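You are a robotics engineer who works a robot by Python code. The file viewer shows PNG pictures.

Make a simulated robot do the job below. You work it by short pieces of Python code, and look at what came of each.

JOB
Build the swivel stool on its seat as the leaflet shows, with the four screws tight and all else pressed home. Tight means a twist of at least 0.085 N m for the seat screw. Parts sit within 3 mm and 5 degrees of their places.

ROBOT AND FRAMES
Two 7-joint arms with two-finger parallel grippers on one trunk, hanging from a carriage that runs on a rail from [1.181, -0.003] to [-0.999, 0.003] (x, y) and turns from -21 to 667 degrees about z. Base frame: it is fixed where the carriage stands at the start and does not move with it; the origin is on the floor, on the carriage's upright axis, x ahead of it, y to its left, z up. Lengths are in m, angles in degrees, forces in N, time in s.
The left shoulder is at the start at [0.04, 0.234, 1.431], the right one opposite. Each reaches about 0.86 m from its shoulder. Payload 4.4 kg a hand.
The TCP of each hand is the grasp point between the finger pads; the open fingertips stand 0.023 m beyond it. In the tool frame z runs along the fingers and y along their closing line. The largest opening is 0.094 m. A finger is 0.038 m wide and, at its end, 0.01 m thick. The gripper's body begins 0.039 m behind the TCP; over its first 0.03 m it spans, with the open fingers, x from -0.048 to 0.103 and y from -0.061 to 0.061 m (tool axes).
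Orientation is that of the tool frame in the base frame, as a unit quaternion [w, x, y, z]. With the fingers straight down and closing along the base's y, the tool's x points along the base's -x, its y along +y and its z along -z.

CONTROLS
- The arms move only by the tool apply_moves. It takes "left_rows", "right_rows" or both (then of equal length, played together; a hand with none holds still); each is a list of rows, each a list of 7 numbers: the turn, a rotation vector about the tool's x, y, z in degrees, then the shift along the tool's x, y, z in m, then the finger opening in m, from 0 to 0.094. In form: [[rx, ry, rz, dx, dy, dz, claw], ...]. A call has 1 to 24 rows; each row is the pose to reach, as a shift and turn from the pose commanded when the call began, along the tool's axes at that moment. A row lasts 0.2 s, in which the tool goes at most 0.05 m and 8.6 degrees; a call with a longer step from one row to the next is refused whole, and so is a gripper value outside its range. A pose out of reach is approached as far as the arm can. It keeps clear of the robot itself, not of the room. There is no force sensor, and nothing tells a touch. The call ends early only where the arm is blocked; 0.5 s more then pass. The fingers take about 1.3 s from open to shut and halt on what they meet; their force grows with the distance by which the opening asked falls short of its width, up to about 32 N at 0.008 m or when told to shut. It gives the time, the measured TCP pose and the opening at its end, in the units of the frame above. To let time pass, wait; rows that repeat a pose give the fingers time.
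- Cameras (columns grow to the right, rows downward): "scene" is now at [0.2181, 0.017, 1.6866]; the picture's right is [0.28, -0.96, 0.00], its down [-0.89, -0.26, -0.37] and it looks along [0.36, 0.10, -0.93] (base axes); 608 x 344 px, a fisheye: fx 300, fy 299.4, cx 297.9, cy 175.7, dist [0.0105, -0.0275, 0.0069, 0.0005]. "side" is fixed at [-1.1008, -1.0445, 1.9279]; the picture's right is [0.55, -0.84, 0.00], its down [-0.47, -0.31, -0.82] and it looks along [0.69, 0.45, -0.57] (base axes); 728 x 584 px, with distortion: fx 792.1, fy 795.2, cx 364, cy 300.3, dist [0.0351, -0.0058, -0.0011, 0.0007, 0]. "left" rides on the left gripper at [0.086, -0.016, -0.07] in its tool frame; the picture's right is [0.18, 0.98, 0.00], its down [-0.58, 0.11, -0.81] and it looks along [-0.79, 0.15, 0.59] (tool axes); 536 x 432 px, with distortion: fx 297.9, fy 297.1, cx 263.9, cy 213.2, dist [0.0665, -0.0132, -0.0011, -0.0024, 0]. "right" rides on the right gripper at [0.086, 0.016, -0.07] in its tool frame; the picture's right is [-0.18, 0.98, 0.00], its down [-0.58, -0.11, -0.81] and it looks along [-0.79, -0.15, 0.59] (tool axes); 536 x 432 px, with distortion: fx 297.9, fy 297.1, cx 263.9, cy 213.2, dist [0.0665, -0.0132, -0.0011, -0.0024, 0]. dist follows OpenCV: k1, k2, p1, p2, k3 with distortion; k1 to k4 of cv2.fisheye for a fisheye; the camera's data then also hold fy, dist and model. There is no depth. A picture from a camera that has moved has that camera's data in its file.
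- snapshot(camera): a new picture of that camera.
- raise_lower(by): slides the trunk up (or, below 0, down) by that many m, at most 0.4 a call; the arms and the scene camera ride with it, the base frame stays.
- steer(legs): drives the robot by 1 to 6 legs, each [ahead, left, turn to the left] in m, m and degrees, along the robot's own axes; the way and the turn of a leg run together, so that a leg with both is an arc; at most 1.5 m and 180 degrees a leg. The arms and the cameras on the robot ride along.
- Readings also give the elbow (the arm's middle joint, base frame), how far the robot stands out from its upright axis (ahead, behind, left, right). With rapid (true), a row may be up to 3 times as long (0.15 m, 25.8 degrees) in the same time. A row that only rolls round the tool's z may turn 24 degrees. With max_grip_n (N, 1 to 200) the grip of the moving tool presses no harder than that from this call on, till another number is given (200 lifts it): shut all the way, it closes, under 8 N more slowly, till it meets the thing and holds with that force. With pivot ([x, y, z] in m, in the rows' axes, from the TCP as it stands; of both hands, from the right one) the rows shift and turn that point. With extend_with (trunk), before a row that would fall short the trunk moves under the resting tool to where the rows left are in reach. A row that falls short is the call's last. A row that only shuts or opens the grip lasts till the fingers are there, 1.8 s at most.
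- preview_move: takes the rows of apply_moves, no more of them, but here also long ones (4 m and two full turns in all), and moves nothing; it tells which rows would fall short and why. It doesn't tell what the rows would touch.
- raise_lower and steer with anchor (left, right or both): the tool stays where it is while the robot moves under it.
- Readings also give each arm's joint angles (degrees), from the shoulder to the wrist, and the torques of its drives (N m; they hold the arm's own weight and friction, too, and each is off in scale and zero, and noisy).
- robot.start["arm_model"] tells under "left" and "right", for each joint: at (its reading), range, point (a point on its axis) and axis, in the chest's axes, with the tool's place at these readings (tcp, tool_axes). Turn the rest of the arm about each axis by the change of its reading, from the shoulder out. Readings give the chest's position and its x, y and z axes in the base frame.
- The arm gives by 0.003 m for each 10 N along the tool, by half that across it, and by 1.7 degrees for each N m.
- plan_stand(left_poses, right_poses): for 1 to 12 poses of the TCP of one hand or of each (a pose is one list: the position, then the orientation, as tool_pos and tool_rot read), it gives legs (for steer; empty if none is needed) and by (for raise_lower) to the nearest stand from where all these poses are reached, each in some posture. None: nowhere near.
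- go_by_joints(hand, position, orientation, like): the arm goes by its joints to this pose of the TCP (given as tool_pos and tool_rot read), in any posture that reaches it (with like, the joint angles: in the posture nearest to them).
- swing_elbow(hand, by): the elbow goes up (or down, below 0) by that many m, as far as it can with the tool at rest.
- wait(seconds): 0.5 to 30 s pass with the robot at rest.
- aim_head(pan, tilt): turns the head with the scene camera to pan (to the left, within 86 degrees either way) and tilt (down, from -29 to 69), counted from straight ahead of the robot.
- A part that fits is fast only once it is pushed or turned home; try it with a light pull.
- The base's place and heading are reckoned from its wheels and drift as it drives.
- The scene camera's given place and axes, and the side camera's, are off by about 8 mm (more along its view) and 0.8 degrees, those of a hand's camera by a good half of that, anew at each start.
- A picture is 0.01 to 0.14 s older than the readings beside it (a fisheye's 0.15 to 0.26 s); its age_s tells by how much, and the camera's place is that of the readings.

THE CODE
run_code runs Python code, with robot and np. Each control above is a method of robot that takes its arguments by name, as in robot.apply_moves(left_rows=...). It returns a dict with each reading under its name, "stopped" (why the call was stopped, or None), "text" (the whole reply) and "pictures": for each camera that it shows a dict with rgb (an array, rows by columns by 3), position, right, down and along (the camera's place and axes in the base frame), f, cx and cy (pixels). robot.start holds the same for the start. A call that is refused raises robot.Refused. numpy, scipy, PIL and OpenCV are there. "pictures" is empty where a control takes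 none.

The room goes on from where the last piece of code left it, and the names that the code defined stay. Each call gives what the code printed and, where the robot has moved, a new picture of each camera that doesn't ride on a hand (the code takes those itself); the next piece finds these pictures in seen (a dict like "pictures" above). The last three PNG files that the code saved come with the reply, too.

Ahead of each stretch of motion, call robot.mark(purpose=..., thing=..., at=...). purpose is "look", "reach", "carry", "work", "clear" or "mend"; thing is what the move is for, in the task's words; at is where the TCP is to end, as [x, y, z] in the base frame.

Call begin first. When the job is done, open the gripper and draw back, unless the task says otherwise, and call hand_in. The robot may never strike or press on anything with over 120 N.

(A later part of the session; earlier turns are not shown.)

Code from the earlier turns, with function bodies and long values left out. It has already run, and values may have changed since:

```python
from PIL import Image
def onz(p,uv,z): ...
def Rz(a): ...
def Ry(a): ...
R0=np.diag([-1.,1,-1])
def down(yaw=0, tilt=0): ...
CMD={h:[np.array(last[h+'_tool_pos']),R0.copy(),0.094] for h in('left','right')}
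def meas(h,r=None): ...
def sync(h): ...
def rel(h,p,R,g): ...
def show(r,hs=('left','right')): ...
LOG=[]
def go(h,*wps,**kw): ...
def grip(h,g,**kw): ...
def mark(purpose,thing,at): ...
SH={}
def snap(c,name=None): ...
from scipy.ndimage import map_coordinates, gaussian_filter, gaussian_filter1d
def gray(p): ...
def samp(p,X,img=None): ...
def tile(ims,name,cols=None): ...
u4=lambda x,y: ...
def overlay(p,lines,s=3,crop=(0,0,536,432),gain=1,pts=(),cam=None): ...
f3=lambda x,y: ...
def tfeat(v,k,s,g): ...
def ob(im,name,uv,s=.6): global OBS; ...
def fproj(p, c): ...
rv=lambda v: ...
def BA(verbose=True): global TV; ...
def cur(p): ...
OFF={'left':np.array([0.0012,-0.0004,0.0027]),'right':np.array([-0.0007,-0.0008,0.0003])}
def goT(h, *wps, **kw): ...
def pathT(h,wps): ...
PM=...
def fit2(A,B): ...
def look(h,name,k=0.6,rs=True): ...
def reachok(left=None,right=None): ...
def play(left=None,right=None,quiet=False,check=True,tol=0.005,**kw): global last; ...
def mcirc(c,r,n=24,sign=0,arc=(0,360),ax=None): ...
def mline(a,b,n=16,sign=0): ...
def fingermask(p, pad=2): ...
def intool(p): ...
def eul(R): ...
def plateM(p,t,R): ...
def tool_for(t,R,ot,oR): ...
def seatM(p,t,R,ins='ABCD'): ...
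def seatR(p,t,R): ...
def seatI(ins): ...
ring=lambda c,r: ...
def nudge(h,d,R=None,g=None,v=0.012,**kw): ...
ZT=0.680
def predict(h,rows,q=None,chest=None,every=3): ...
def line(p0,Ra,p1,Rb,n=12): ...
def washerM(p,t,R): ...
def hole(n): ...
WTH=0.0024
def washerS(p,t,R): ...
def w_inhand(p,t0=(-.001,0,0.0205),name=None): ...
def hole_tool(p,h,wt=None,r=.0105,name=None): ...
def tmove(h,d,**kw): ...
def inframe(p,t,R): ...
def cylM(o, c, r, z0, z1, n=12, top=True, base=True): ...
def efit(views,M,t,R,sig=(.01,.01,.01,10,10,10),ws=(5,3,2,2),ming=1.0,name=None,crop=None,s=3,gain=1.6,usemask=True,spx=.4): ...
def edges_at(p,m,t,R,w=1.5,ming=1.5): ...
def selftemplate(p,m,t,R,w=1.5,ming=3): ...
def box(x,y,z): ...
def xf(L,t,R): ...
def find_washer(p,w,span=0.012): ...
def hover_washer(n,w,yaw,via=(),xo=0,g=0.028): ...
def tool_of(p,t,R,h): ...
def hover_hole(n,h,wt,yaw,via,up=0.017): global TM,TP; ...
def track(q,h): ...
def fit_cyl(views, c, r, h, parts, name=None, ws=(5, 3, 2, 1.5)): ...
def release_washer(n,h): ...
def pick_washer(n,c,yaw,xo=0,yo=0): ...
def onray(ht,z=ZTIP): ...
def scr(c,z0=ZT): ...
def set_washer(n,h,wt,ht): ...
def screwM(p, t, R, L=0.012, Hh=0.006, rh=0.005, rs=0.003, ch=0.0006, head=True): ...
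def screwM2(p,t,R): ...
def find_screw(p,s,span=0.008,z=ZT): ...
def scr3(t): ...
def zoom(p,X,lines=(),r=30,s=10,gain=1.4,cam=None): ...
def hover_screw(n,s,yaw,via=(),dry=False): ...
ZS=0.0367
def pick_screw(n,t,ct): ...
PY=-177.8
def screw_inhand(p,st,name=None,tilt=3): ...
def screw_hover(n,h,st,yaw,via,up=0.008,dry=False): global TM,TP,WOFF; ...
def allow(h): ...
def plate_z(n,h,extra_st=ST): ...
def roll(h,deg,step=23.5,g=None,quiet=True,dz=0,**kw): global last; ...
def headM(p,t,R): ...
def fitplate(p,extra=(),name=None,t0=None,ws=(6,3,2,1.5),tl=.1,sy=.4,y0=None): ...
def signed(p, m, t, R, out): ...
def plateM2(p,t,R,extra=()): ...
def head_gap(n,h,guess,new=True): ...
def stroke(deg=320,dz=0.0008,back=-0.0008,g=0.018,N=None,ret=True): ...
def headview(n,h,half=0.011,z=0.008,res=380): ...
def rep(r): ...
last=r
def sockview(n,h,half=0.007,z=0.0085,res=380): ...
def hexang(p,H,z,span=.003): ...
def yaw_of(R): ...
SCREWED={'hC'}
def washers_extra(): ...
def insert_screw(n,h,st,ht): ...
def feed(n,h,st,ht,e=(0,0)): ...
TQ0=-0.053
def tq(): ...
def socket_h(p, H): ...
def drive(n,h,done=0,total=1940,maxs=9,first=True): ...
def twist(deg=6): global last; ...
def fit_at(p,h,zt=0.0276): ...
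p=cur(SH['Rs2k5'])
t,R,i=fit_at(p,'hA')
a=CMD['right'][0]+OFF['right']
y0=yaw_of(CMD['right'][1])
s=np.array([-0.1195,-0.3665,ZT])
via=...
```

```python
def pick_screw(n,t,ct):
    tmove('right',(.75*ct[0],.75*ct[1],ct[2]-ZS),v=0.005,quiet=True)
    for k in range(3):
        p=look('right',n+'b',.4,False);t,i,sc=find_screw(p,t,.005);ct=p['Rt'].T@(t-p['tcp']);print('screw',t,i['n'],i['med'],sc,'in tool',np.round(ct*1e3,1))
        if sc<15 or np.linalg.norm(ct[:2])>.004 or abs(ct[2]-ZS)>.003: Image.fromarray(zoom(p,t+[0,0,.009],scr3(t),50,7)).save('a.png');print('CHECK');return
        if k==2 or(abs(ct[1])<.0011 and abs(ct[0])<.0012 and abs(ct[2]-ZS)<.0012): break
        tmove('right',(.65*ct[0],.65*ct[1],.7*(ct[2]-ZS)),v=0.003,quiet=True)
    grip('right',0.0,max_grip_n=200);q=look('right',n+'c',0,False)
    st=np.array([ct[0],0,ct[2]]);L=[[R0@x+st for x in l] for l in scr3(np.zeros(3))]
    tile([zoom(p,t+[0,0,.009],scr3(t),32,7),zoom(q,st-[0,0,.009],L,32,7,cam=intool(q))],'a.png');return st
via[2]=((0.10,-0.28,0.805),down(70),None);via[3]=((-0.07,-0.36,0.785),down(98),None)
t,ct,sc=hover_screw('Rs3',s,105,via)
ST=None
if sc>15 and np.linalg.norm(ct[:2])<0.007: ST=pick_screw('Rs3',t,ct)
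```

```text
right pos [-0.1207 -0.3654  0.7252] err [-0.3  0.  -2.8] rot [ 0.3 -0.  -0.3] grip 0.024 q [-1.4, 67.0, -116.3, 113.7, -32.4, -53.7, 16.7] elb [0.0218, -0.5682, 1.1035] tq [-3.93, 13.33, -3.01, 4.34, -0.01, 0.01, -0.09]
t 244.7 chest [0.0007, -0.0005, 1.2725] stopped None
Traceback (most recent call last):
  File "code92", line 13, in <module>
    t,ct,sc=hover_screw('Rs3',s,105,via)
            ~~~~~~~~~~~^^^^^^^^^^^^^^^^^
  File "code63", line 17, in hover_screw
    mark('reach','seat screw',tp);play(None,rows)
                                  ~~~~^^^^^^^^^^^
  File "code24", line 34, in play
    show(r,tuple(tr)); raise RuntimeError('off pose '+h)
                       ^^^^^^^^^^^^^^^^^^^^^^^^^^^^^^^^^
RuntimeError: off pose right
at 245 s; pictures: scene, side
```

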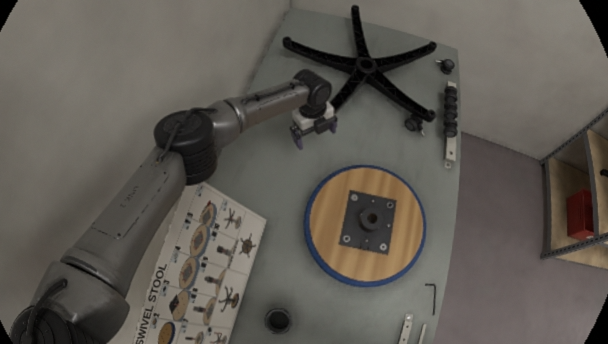

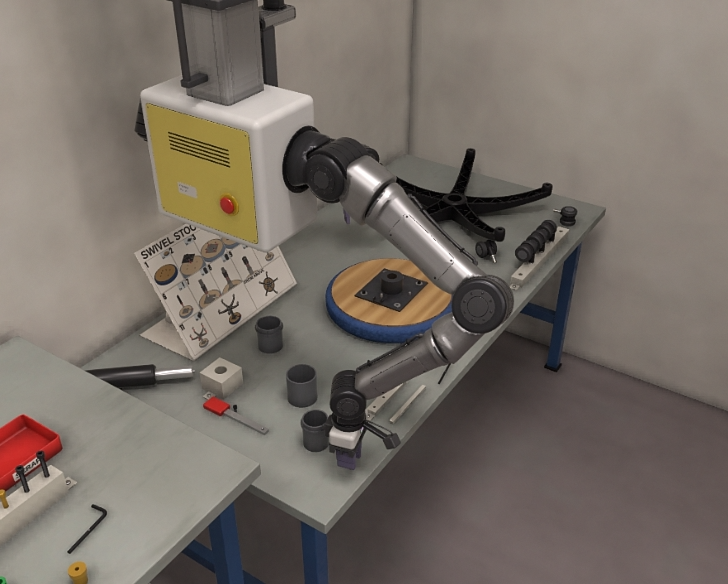

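```python
play.__defaults__=(None,None,False,True,0.008)
p=look('right','Rs3a',1);t,i,sc=find_screw(p,s);ct=p['Rt'].T@(t-p['tcp']);print('screw',t,i,sc,'in tool',np.round(ct*1e3,1))
if sc>15 and np.linalg.norm(ct[:2])<0.006: ST=pick_screw('Rs3',t,ct)
else: Image.fromarray(zoom(p,t+[0,0,.009],scr3(t),50,7)).save('a.png')
```

```text
Rs3a tcp [-0.121  -0.3656  0.7261] off [-0.6 -0.2 -1.9] cam-meas [-0.6 -0.4  1.8] rot [ 0.32  0.01 -0.25]
screw [-0.1195 -0.3676  0.6798] {'n': 51, 'med': 0.12, 'sd': array([0.04, 0.28, 0.32, 0.01, 0.01, 0.01])} 31.9 in tool [ 2.6 -0.9 46.3]
Rs3b tcp [-0.1196 -0.3664  0.7182] off [-0.4  0.7 -0.2] cam-meas [-0.2 -1.2  1.5] rot [-0.01  0.    0.06]
screw [-0.1199 -0.3661  0.68  ] 51 0.12 28.3 in tool [-0.1  0.2 38.2]
Rs3b tcp [-0.1195 -0.3666  0.7168] off [-0.1  0.4 -0.5] cam-meas [-1.2 -1.2 -0.1] rot [ 0.11 -0.04  0.01]
screw [-0.1199 -0.3668  0.68  ] 50 0.13 27.2 in tool [ 0.4  0.5 36.8]
right pos [-0.1189 -0.3659  0.7168] err [ 0.5  1.1 -0.6] rot [-0.1 -0.1 -0.1] grip 0.0088 q [-1.3, 66.1, -115.8, 111.9, -31.9, -52.7, 17.0] elb [0.023, -0.5649, 1.0978] tq [-3.84, 12.79, -3.04, 4.09, -0.1, 0.07, -0.06]
t 246.9 chest [0.0008, -0.0005, 1.2724] stopped None
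Rs3c tcp [-0.1195 -0.3665  0.7167] off [-0.1  0.5 -0.6] cam-meas [-1.2 -1.2 -0.1] rot [ 0.11 -0.04 -0.  ]
at 247 s; pictures: scene, side, a.png
```

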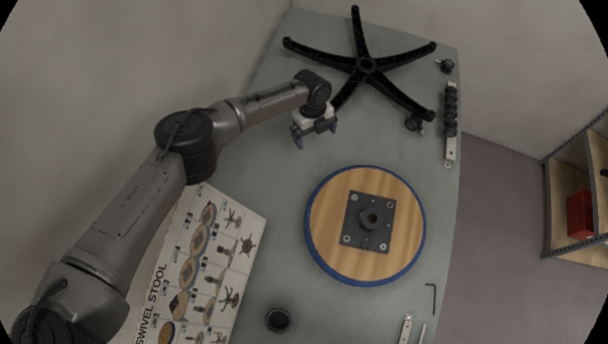

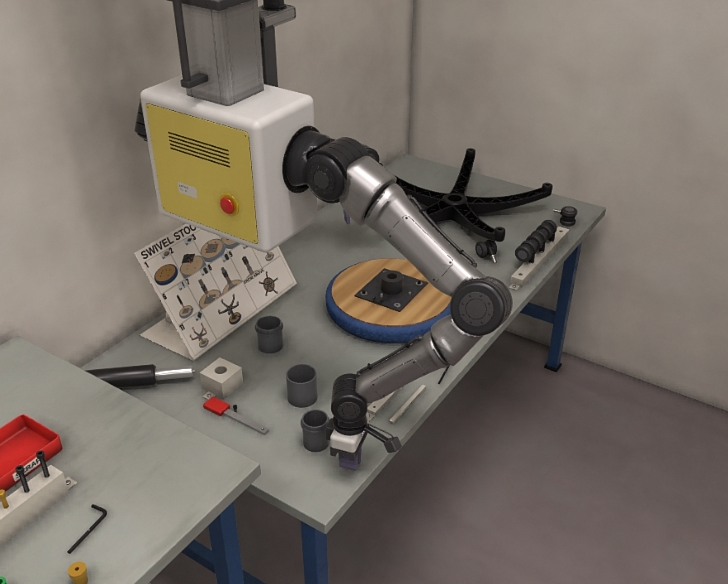

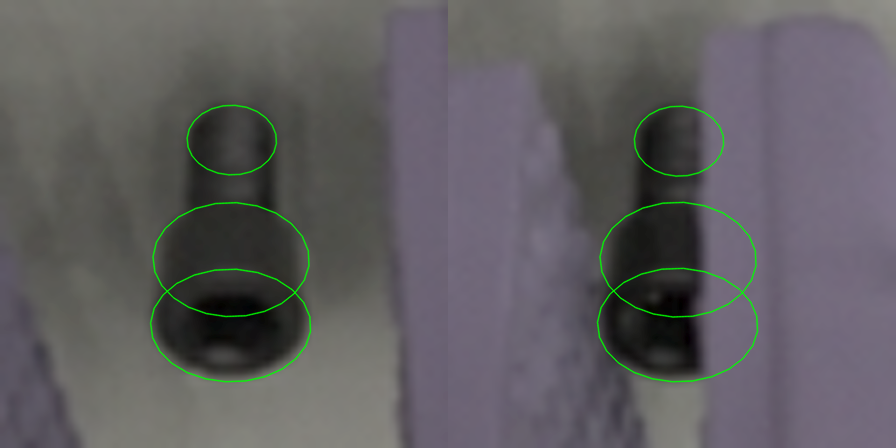

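```python
PL=np.array([0.4408,-0.1194,0.7379]);PY=-177.9
OFF['right']=np.array([0.0,0.0,0.0])
a=CMD['right'][0]+OFF['right']
via=[(a+[0,0,0.035],down(110),None,0.02),((-0.03,-0.355,0.81),down(130),None),((0.20,-0.25,0.83),down(170),None),((0.43,-0.10,0.835),down(215),None)]
rows=pathT('right',via+[(hole('hD')+[0,0,.07],down(230),None)]);o=predict('right',rows,every=4)
yaw=230+(o[-1][0][6]+160);print(yaw)
via[3]=(via[3][0],down(yaw-15),None);via[2]=(via[2][0],down((yaw+115)/2),None)
ht,s2=screw_hover('Rs3','hD',ST,yaw,via,up=0.011);print(allow('right'))
```

```text
3 [   7.   76. -119.  128.  -26.  -56.   -9.] elb [ 0.04 -0.59  1.15] short 0.0
7 [  30.   73. -114.  140.    7.  -65.  -56.] elb [ 0.1  -0.58  1.15] short 0.0
11 [  51.   56. -109.  133.   37.  -72.  -87.] elb [ 0.22 -0.53  1.12] short 0.0
15 [  64.   35. -106.  110.   57.  -70. -122.] elb [ 0.33 -0.43  1.12] short 0.0
19 [  66.   19. -105.   81.   69.  -65. -160.] elb [ 0.37 -0.33  1.12] short 0.0
229.6417986715463
right pos [ 0.4975 -0.0643  0.7897] err [-1.1  1.2  1.6] rot [ 0.1 -0.5 -0.1] grip 0.0088 q [65.0, 17.8, -106.5, 78.4, 68.6, -62.7, -160.2] elb [0.3697, -0.3184, 1.108] tq [20.17, -0.39, 7.29, 1.63, -0.21, 0.18, 0.01]
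t 251.6 chest [0.0009, -0.0004, 1.2717] stopped None
Rs3e tcp [ 0.4972 -0.0646  0.7897] off [-1.4  0.9  1.5] cam-meas [-0.6 -0.7 -0.1] rot [ 0.01 -0.41 -0.  ]
plate [ 0.441  -0.12    0.7373] [-177.96   -0.09    0.02] 107 0.02 [0.08 0.08 0.14] hole [ 0.04  1.98 52.48] washer off [ 0.08 -0.95 -2.4 ] 47
screw [ 0.76  0.12 36.82] [-0.    1.19 -0.02] {'n': 16, 'med': 0.15, 'sd': array([0.2 , 0.11, 0.1 , 0.7 , 1.09, 0.01])}
[360.0, -10.0]
at 252 s; pictures: scene, side, a.png, b.png
```

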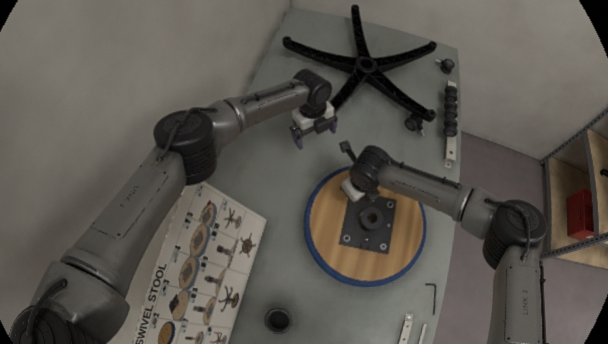

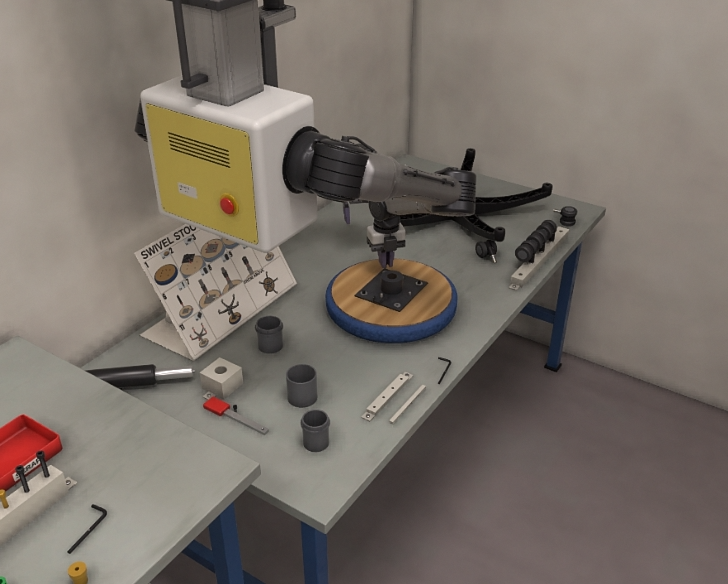

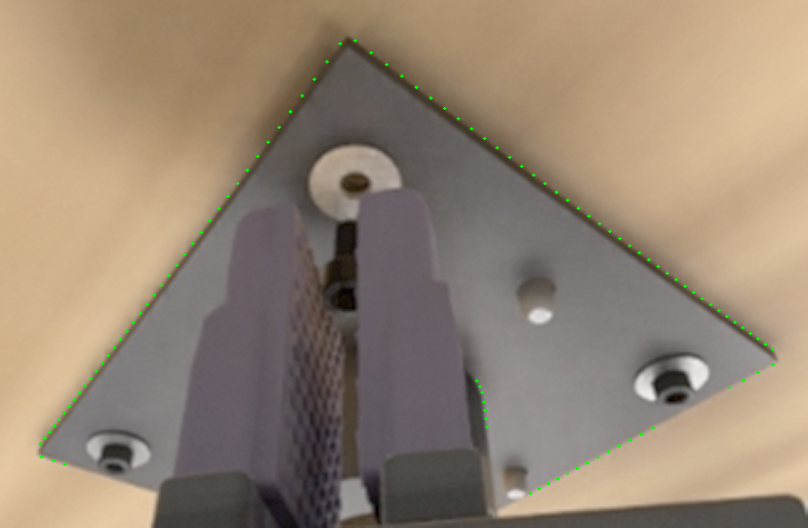

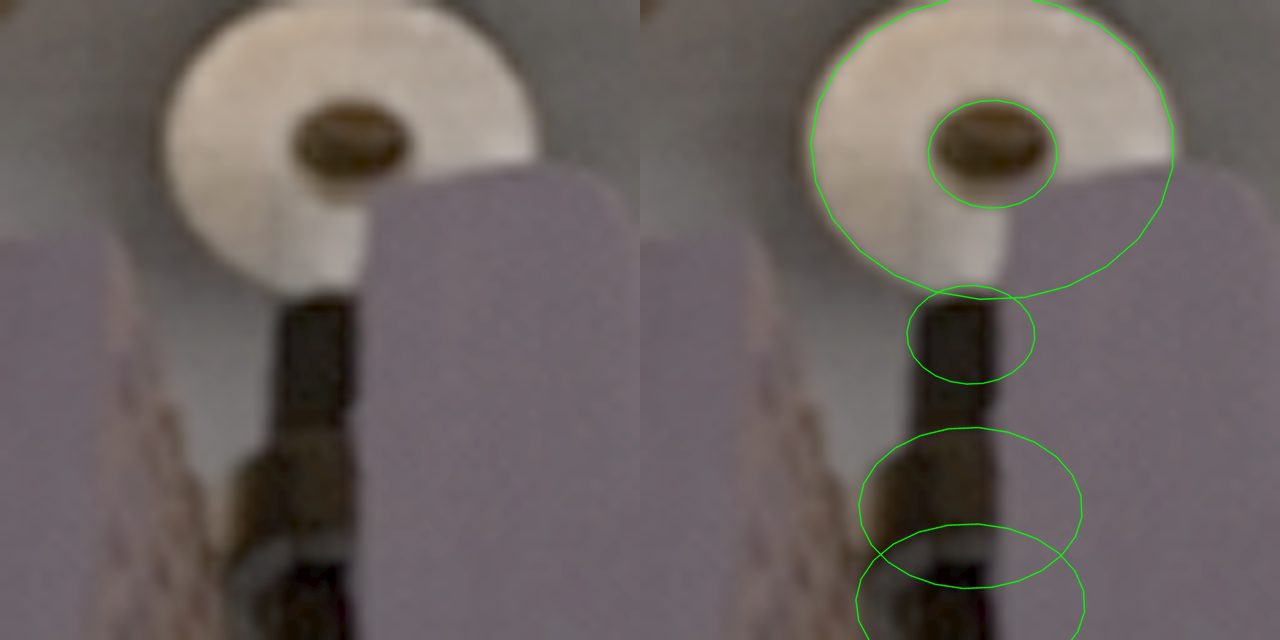

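```python
def insert_screw(n,h,st,ht):
    aim=ht+WOFF*0.6;e=(aim-st)*0.8;tmove('right',(e[0],e[1],ht[2]-WTH-st[2]-0.0015),v=0.004,quiet=True)
    for k in range(3):
        p=look('right',n+'f',0.3,False);ht=track(p,h);aim=ht+WOFF*0.6;e=aim[:2]-st[:2];print('tip error',np.round(e*1e3,2),'gap',round((ht[2]-WTH-st[2])*1e3,2))
        if np.linalg.norm(e)<0.0009: break
        if k==2: print('CHECK');return
        tmove('right',(.5*e[0],.5*e[1],max(ht[2]-WTH-st[2]-.0008,0)*.5),v=0.003,quiet=True)
    tmove('right',(.3*e[0],.3*e[1],ht[2]-WTH-st[2]+0.002),v=0.002,quiet=True)
    p=look('right',n+'f2',0,False);ht=track(p,h);d=st[2]-ht[2]+WTH;print('tip below washer top',round(d*1e3,2))
    if d<0.001: print('CHECK');return
    return feed(n,h,st,ht,(ht-st)[:2]*.5)
ST=np.array([0.0006,0.0,0.0368])
ht=insert_screw('Rs3','hD',ST,ht);print(allow('right'))
```

```text
Rs3f tcp [ 0.5001 -0.0657  0.7786] off [0.8 0.8 2.3] cam-meas [ 0.1 -0.   1.2] rot [ 0.04 -0.07  0.01]
  track [ 0.4429 -0.1196  0.738 ] [-177.91   -0.02   -0.02] 95 0.09 [0.08 0.08 0.13] hole [ 0.52  0.29 40.64]
tip error [-0.03 -0.28] gap 1.44
Rs3f2 tcp [ 0.4983 -0.0658  0.7741] off [-1.   0.7  1.2] cam-meas [-0.2 -0.7  1.6] rot [ 0.06  0.02 -0.02]
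  track [ 0.4414 -0.1194  0.7375] [-177.91   -0.09   -0.03] 92 0.1 [0.08 0.08 0.13] hole [ 0.94  0.36 36.69]
tip below washer top 2.51
right pos [ 0.4991 -0.0653  0.7684] err [-0.5  1.2  2.9] rot [-0.  -0.1  0. ] grip 0.0085 q [63.7, 16.4, -107.9, 74.6, 69.0, -60.3, -161.6] elb [0.3647, -0.3135, 1.1012] tq [18.28, 0.22, 6.39, 0.45, -0.36, 0.49, -0.09]
t 254.9 chest [0.0004, -0.0004, 1.2717] stopped None
Rs3g tcp [ 0.4988 -0.0656  0.769 ] off [-0.7  0.9  3.4] cam-meas [-0.6 -0.5  1.1] rot [-0.08  0.04  0.07]
  track [ 0.4419 -0.1193  0.738 ] [-177.8    -0.07    0.02] 87 0.1 [0.09 0.08 0.14] hole [ 0.93  0.27 31.09]
tip below plate top 5.71
[360.0, -10.0]
at 255 s; pictures: scene, side, a.png
```

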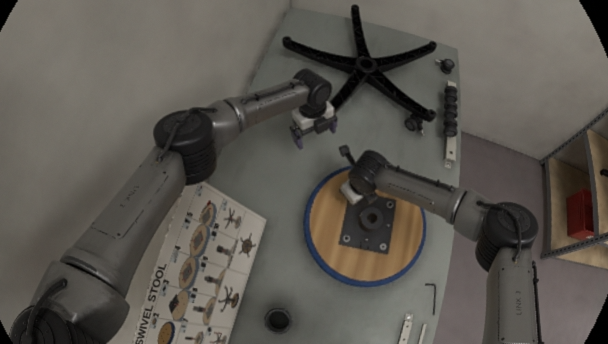

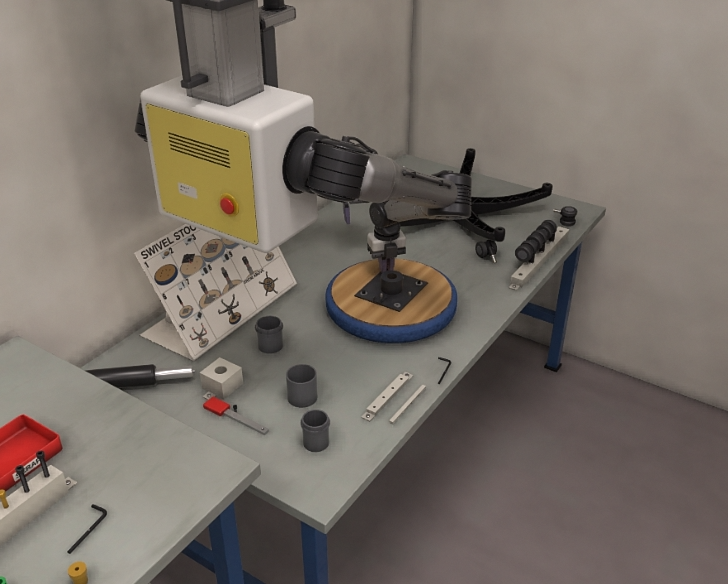

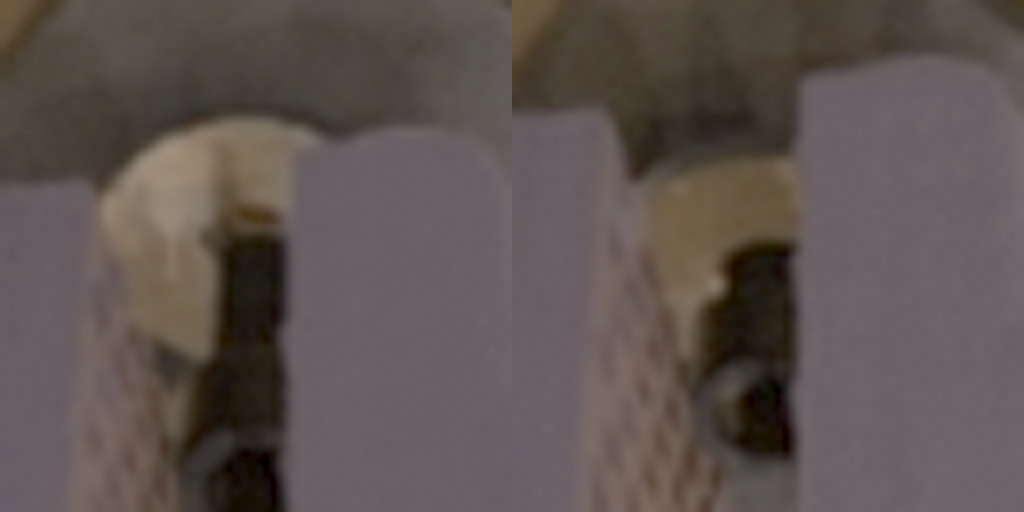

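```python
def drive(n,h,done=0,total=1900,maxs=9,first=True):
    mark('work','seat screw',CMD['right'][0]+OFF['right']);ims=[]
    if first:
        d=min(allow('right')[0]-8,340);roll('right',d);done+=d;print('turned',done)
    dz=0.0018 if first else -0.0007
    for k in range(maxs):
        rng=allow('right');back=min(-rng[1]-8,335);back=min(back,total-done+30-max(rng[0]-10,0)) if total-done<back else back
        grip('right',0.018,quiet=True);roll('right',-back,dz=dz)
        p=cur(snap('right',n+'k%d'%k));t,R,i=fit_at(p,h);ht=tool_of(p,t,R,h);H=t+R@np.r_[PM[h],0]
        print('  hole in tool',np.round(ht*1e3,1),i['med'],'head top %.1f'%(socket_h(p,H)*1e3));ims.append(zoom(p,H+[0,0,.005],[],26,5,1.8))
        if np.linalg.norm(ht[:2])>0.003 or not 0.0258<ht[2]<0.0305: tile(ims,'a.png',6);print('CHECK');return done
        lev=float(np.clip(ht[2]-0.0276,-.0008,.0008))
        grip('right',0.0,quiet=True);d=min(back+5,allow('right')[0]-8,total-done) if total-done>back+5 else min(total-done,allow('right')[0]-22)
        roll('right',d,dz=0.0007*d/330);done+=d
        print('turned',done,'tq %.2f'%tq(),'z',last['right_tool_pos'][2],'grip',last['right_gripper_width'],'elbow',last['right_elbow']);dz=-0.0007+lev*.7
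        if done>=total-25: twist();twist();break
    tile(ims,'a.png',6);return done
done=drive('Rs3','hD')
```

```text
turned 340
  hole in tool [ 0.4 -0.7 27.8] 0.09 head top 9.8
turned 680 tq 0.01 z 0.7638 grip 0.0089 elbow [0.2383, -0.2605, 0.9568]
  hole in tool [ 0.7  0.3 27.1] 0.09 head top 8.9
turned 1020 tq -0.04 z 0.7633 grip 0.0083 elbow [0.2373, -0.2598, 0.9568]
  hole in tool [ 1.8  0.2 27.4] 0.1 head top 8.2
turned 1360 tq 0.06 z 0.7646 grip 0.009 elbow [0.2356, -0.2592, 0.9548]
  hole in tool [ 1.1 -0.4 26.9] 0.1 head top 7.2
turned 1700 tq -0.04 z 0.7629 grip 0.0081 elbow [0.2276, -0.2456, 0.9483]
  hole in tool [-1.  -0.9 28.4] 0.12 head top 5.7
turned 1900 tq 0.11 z 0.764 grip 0.0087 elbow [0.2294, -0.2513, 0.9501]
slow twist tq 0.093 [40.0, -360.0]
slow twist tq 0.063 [30.0, -360.0]
at 304 s; pictures: scene, side, a.png
```

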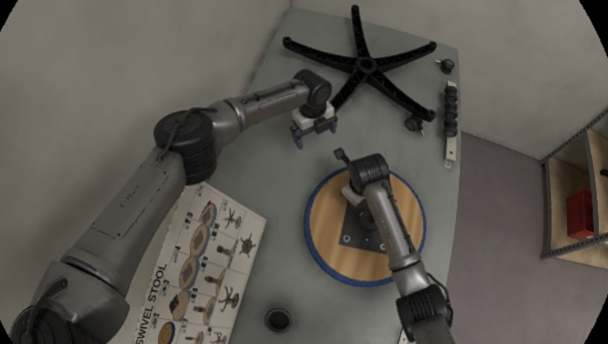

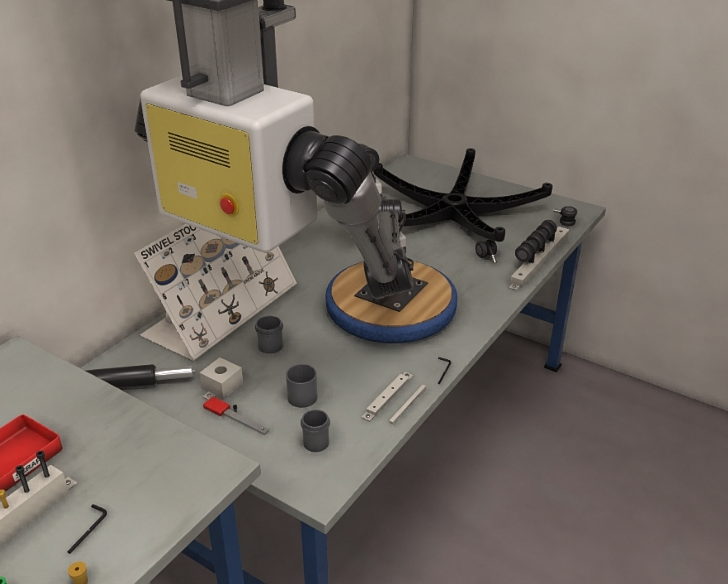

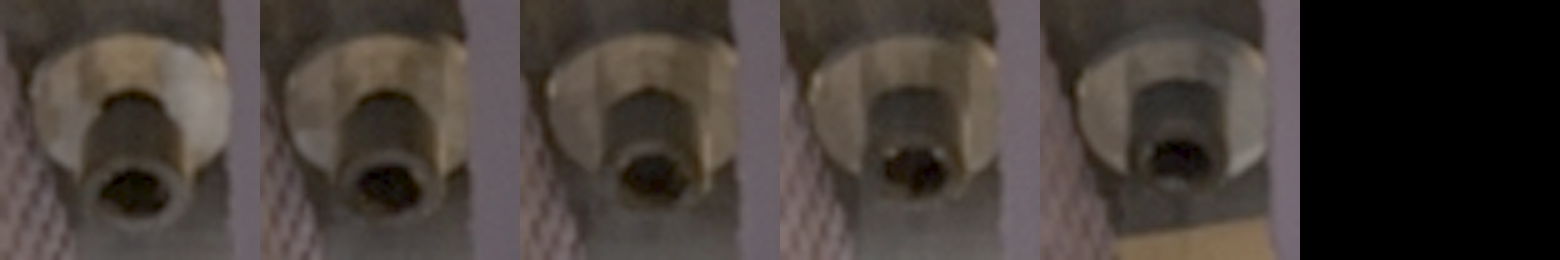

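```python
for k in range(5):
    twist(5);print('   grip',last['right_gripper_width'],last['right_joint torques'])
    if tq()>0.15: break
```

```text
slow twist tq -0.007 [20.0, -360.0]
   grip 0.0085 [15.05, -3.29, 2.74, 5.89, -0.22, 0.32, -0.06]
slow twist tq -0.017 [20.0, -360.0]
   grip 0.0081 [14.17, -3.38, 1.48, 5.99, 0.02, 0.28, -0.07]
slow twist tq -0.027 [10.0, -360.0]
   grip 0.0077 [15.82, -4.56, 1.43, 6.89, -0.23, 0.47, -0.08]
slow twist tq 0.063 [10.0, -360.0]
   grip 0.0077 [15.69, -4.35, 1.28, 6.94, -0.51, 0.12, 0.01]
slow twist tq 0.183 [0.0, -360.0]
   grip 0.0077 [14.83, -3.79, 1.38, 6.58, -0.66, 0.25, 0.13]
at 309 s; pictures: scene, side
```

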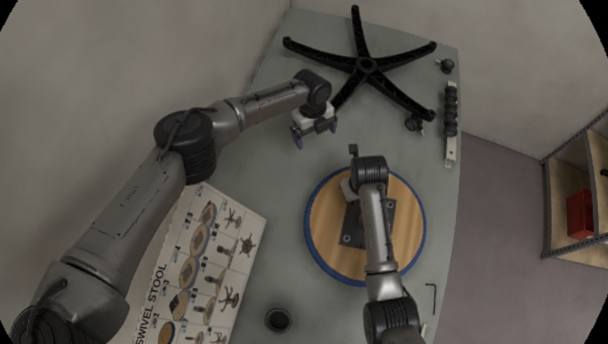

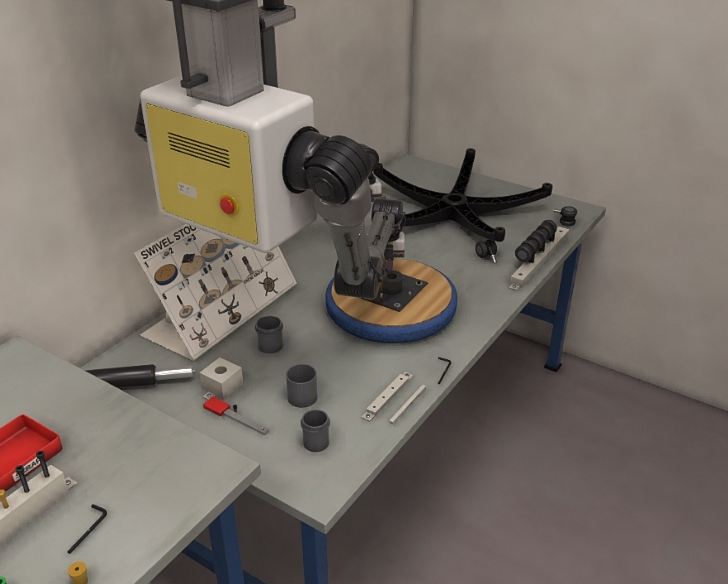

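```python
mark('clear','seat screw',CMD['right'][0]+[0,0,0.03]);grip('right',0.024,quiet=True);SCREWED.add('hD')
try: roll('right',-100,dz=-0.02)
except robot.Refused as e: print('refused',e)
OFF['right']=meas('right')[0]-CMD['right'][0]
a=CMD['right'][0]+OFF['right'];y0=yaw_of(CMD['right'][1]);y0=y0-360 if y0>90 else y0;print(y0,last['right_joint angles'],OFF['right'])
s=np.array([-0.1185,-0.0435,ZT]);Y=70
rows=pathT('right',[((a[0],a[1],0.80),down(y0+10),None,0.025),((0.45,-0.07,0.825),down(y0+22),None),((0.18,-0.09,0.825),down((y0+Y)/2+5),None),((-0.08,-0.055,0.805),down(Y-10),None),((s[0],s[1],0.755),down(Y),None,0.025)])
_=predict('right',rows,every=4);print(reachok(None,rows))
```

```text
refused row 2 steps farther than a row can; nothing moved
-147.3608656185104 [19.4, -7.2, -18.6, 73.8, -0.3, -94.5, 167.1] [-0.0009  0.0014  0.0003]
3 [  14.   -1.  -26.   94.    6. -108.  150.] elb [ 0.16 -0.21  0.92] short 0.0
7 [   7.    9.  -36.  111.   12. -110.  132.] elb [ 0.11 -0.28  0.9 ] short 0.0
11 [   2.   20.  -48.  123.   15. -108.  116.] elb [ 0.07 -0.34  0.91] short 0.0
15 [  -0.   29.  -63.  132.   13. -105.  100.] elb [ 0.05 -0.39  0.93] short 0.0
19 [   1.   31.  -82.  134.    5. -103.   83.] elb [ 0.05 -0.4   0.94] short 0.0
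23 [   2.   29. -100.  132.   -3. -103.   67.] elb [ 0.05 -0.39  0.93] short 0.0
27 [   3.   23. -116.  125.   -7. -103.   52.] elb [ 0.04 -0.35  0.92] short 0.0
30 [   2.   19. -120.  115.   -8.  -97.   48.] elb [ 0.04 -0.33  0.91] short 0.0
(False, 'right hand would fall short: row 20, 21, 22, 23, 24 (row 20: joint 1, 7 at its end (1 is at the shoulder); short by 0.022 m and 164.0 degrees; another posture of the arm reaches the last pose; with extend_with the robot looks for a place from which the rows are in reach)')
at 310 s; pictures: scene, side
```

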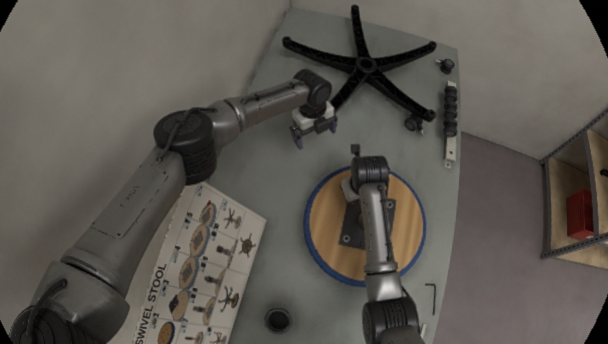

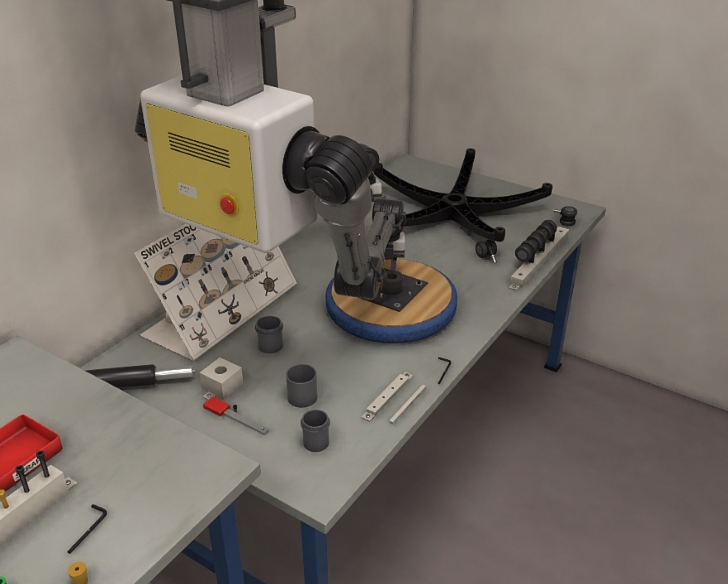

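```python
def relrows(h,rows):
    out=[];prev=np.zeros(3)
    for x in rows:
        r=rel(h,*x);v=np.array(r[:3]);n=np.linalg.norm(v)
        if n>1e-6: v=min([v,v-360*v/n,v+360*v/n],key=lambda u:np.linalg.norm(u-prev))
        prev=v;out.append([float(k) for k in v]+r[3:])
    return out
def reachok(left=None,right=None):
    tr={h:list(v) for h,v in (('left',left),('right',right)) if v}
    N=max(len(v) for v in tr.values())
    for h in tr: tr[h]+= [tr[h][-1]]*(N-len(tr[h]))
    idx=np.unique(np.round(np.linspace(0,N-1,min(N,24))).astype(int))
    rr={h:relrows(h,v) for h,v in tr.items()}
    r=robot.preview_move(**{h+'_rows':[v[i] for i in idx] for h,v in rr.items()})
    return r['text'].strip()=='every row is in reach',r['text']
def play(left=None,right=None,quiet=False,check=True,tol=0.008,**kw):
    global last
    tr={h:list(v) for h,v in (('left',left),('right',right)) if v}
    N=max(len(v) for v in tr.values())
    if check and N>1:
        ok,t=reachok(left,right)
        if not ok: raise RuntimeError('preview: '+t)
    for h in tr:
        tr[h]+= [tr[h][-1]]*(N-len(tr[h])); g=CMD[h][2]; gf=tr[h][-1][2]
        for i,x in enumerate(tr[h]):
            if abs(x[2]-g)>=0.0035: g=x[2] if abs(x[2]-gf)>=0.0035 else gf
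            tr[h][i]=(x[0],x[1],g)
    nch=int(np.ceil(N/24)); sz=int(np.ceil(N/nch))
    for i in range(0,N,sz):
        r=robot.apply_moves(**{h+'_rows':relrows(h,v[i:i+sz]) for h,v in tr.items()},**kw); last=r
        if r['stopped']:
            print('STOPPED',r['stopped']); show(r,tuple(tr))
            for h,v in tr.items(): sync(h); CMD[h][2]=v[i:i+sz][-1][2]; OFF[h]=np.zeros(3)
            raise RuntimeError('stopped')
        for h,v in tr.items(): CMD[h]=list(v[i:i+sz][-1])
        LOG.append(({k:v for k,v in r.items() if k!='pictures'},{h:list(CMD[h]) for h in CMD}))
        extra=r['text'].split('head pan, tilt')[-1].split('\n',1)
        if len(extra)>1 and extra[1].strip(): print('NOTE',extra[1])
        for h in tr:
            if np.linalg.norm(meas(h)[0]-CMD[h][0]-OFF[h])>tol:
                show(r,tuple(tr)); raise RuntimeError('off pose '+h)
    if not quiet: show(r,tuple(tr))
    return r
OFF['right']=np.array([-0.0005,0.001,0.001])
print(reachok(None,rows))
mark('reach','seat screw',(s[0],s[1],0.7165));play(None,rows)
p=look('right','Rs4z',.8);t,i,sc=find_screw(p,s);print(t,i,sc)
Image.fromarray(overlay(p,scr3(t),3,(0,0,536,280),1.3)).save('a.png')
```

```text
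(True, 'every row is in reach')
right pos [-0.1185 -0.044   0.7571] err [-0.9  0.9  2.4] rot [-0.2  0.  -0.1] grip 0.0236 q [1.7, 19.3, -119.8, 114.8, -7.9, -97.2, 47.4] elb [0.0348, -0.3329, 0.9101] tq [-3.63, -0.65, -0.5, 7.38, -0.07, 0.15, -0.02]
t 316.5 chest [-0.0005, 0.0003, 1.2724] stopped None
Rs4z tcp [-0.119  -0.0437  0.7571] off [-1.4  1.1  2.4] cam-meas [-1.   0.5  0. ] rot [-0.06 -0.01  0.04]
[-0.1207 -0.0456  0.6798] {'n': 50, 'med': 0.11, 'sd': array([0.13, 0.21, 0.35, 0.01, 0.01, 0.01])} 27.7
at 317 s; pictures: scene, side, a.png
```

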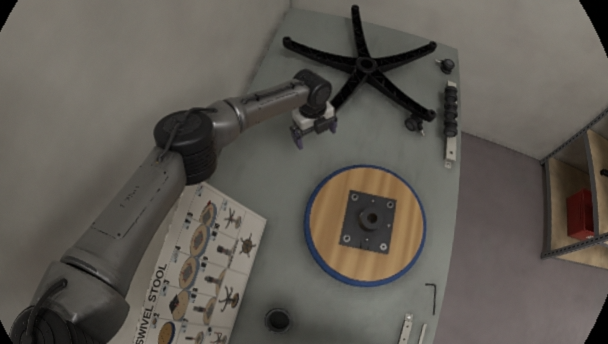

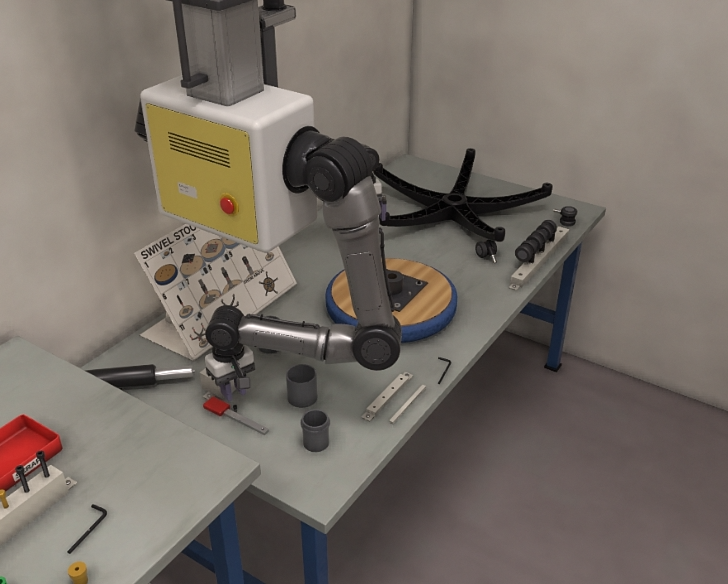

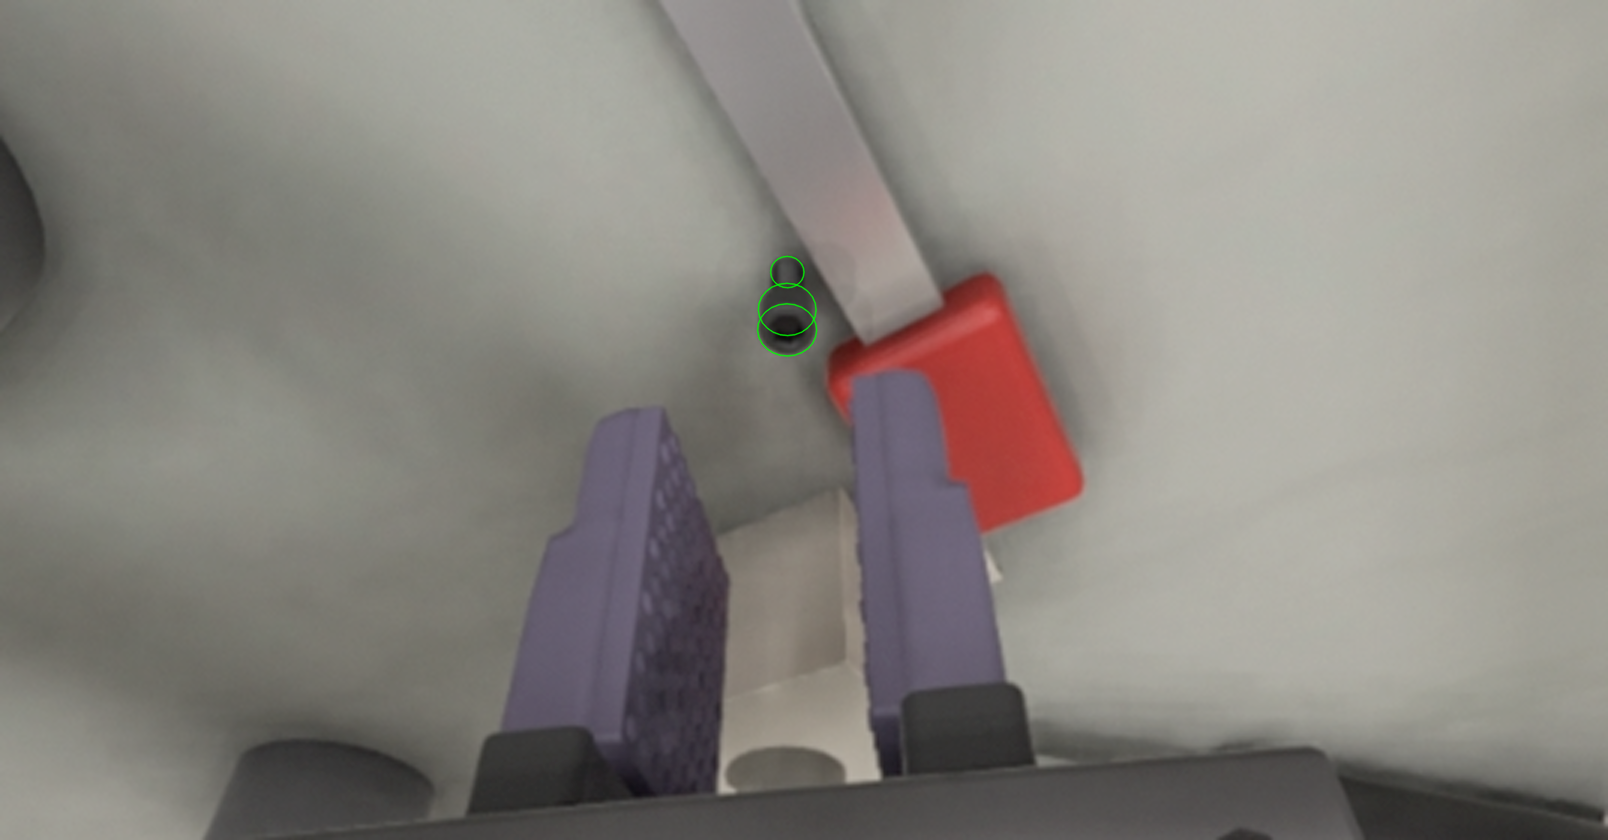

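```python
p=cur(SH['Rs4z']);S=cur(SH['side2'])
for z in(0.008,0.010,0.012,0.014):
    print(z,[np.round(onz(p,u4(*uv),ZT+z)[:2],4).tolist() for uv in[(995,300),(1080,488),(838,385),(942,304),(868,342),(798,0),(662,0)]])
print([np.round(onz(p,u4(*uv),ZT+.001)[:2],4).tolist() for uv in[(990,273),(832,348)]])
def gripbox(h,x=(-.1515,-.1215),y=(-.028,.022)): return box(x,y,(ZT,ZT+h))
tile([zoom(p,np.array([-.136,-.01,.686]),gripbox(.012),62,6),zoom(S,np.array([-.136,-.01,.686]),gripbox(.012),24,15)],'a.png')
```

```text
0.008 [[-0.1519, -0.0264], [-0.152, 0.0262], [-0.1197, -0.0246], [-0.1436, -0.0304], [-0.1289, -0.0302], [-0.1442, -0.082], [-0.1284, -0.0911]]
0.01 [[-0.1521, -0.0278], [-0.1523, 0.0241], [-0.1203, -0.026], [-0.1439, -0.0318], [-0.1294, -0.0315], [-0.1445, -0.0825], [-0.1289, -0.0915]]
0.012 [[-0.1523, -0.0291], [-0.1525, 0.022], [-0.121, -0.0274], [-0.1443, -0.0331], [-0.13, -0.0328], [-0.1448, -0.0831], [-0.1295, -0.092]]
0.014 [[-0.1525, -0.0305], [-0.1527, 0.0199], [-0.1217, -0.0288], [-0.1446, -0.0344], [-0.1305, -0.0342], [-0.1452, -0.0837], [-0.1301, -0.0925]]
[[-0.1521, -0.0271], [-0.1204, -0.0279]]
at 317 s; pictures: a.png
```

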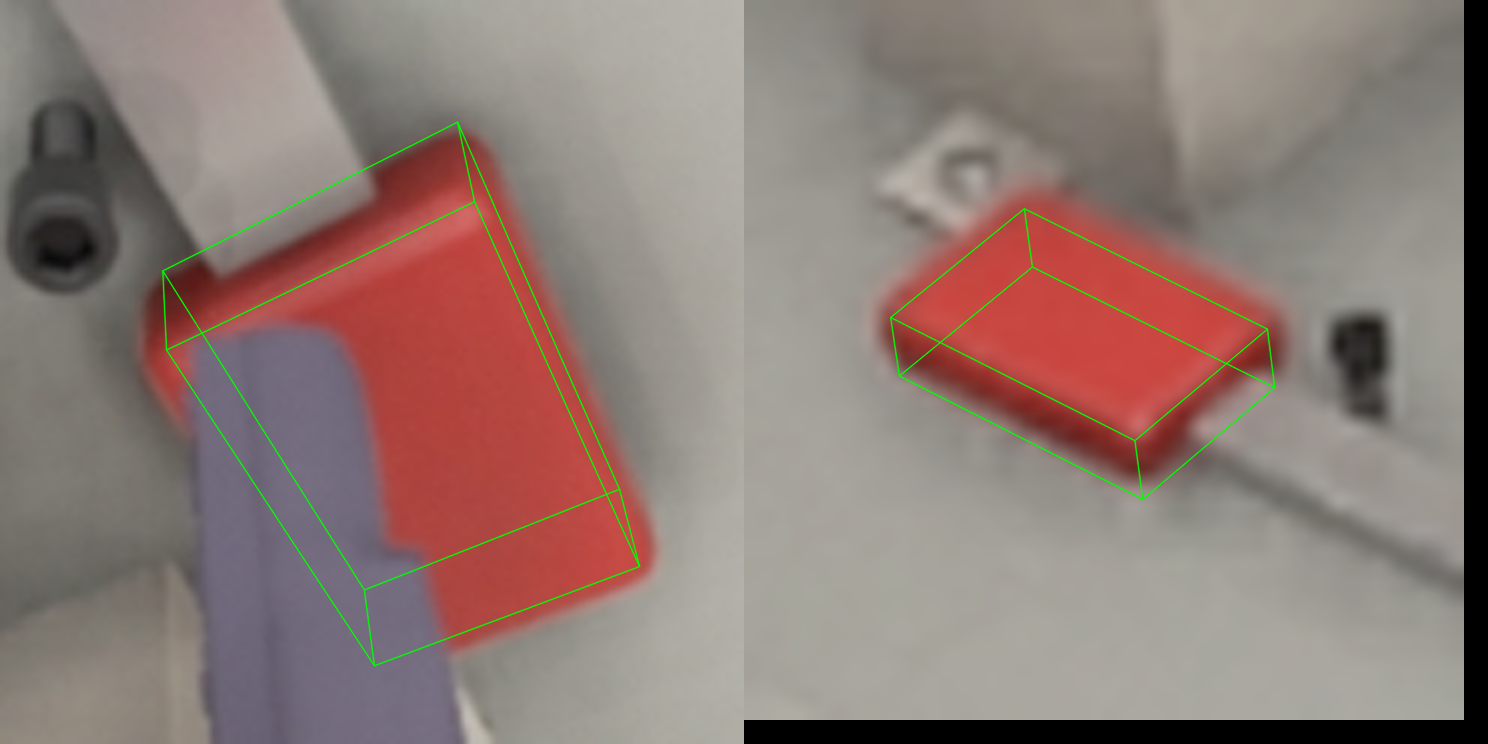

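```python
s=t.copy();Rg=down(91);d=np.r_[s[:2],ZT+0.0232+0.0132+0.013]-p['tcp']
go('right',(CMD['right'][0]+d,Rg,0.020,0.012),quiet=True)
p=look('right','Rs4a');t,i,sc=find_screw(p,s);ct=p['Rt'].T@(t-p['tcp']);print('screw',t,i,sc,'in tool',np.round(ct*1e3,1))
ZS=0.0380;ST=None
if sc>15 and np.linalg.norm(ct[:2])<0.004: ST=pick_screw('Rs4',t,ct)
ZS=0.0367
```

```text
Rs4a tcp [-0.1199 -0.0454  0.7298] off [-0.6  1.3  2.8] cam-meas [-1.2 -0.5  0.9] rot [-0.25  0.17 -0.08]
screw [-0.1237 -0.0537  0.68  ] {'n': 26, 'med': 0.15, 'sd': array([0.07, 0.28, 0.36, 0.01, 0.01, 0.01])} 17.8 in tool [ 8.   3.8 49.8]
at 318 s; pictures: scene, side
```

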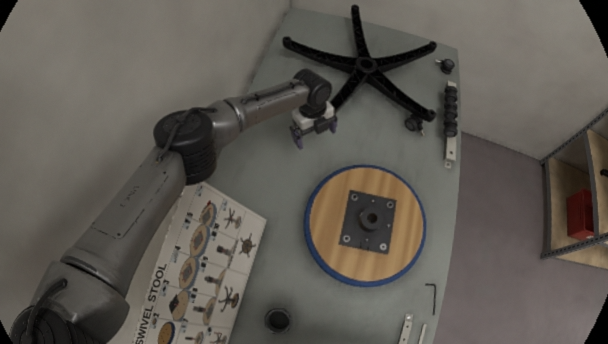

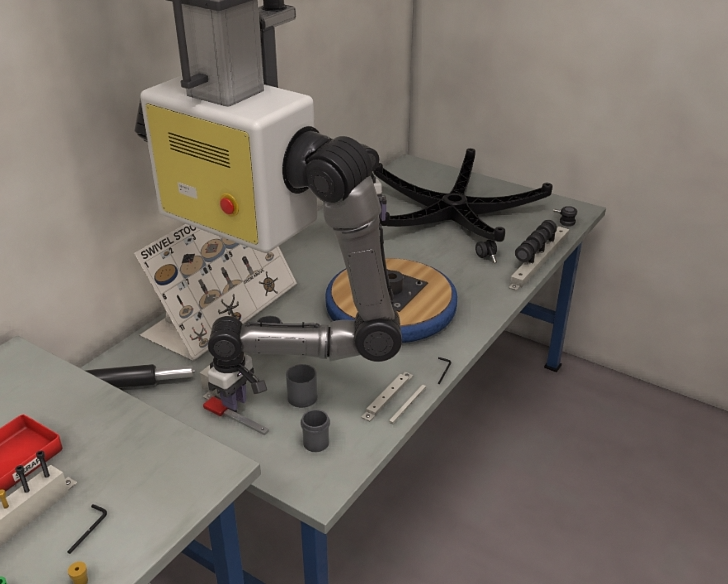

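```python
p=SH['Rs4a'];t2,i,sc=find_screw(p,s,0.002);print(t2,i,sc)
tile([zoom(p,s+[0,0,.009],[],40,8),zoom(p,s+[0,0,.009],scr3(t2),40,8)],'a.png')
```

```text
[-0.1201 -0.0459  0.6801] {'n': 54, 'med': 0.28, 'sd': array([0.06, 0.27, 0.33, 0.01, 0.01, 0.01])} 14.4
at 318 s; pictures: a.png
```

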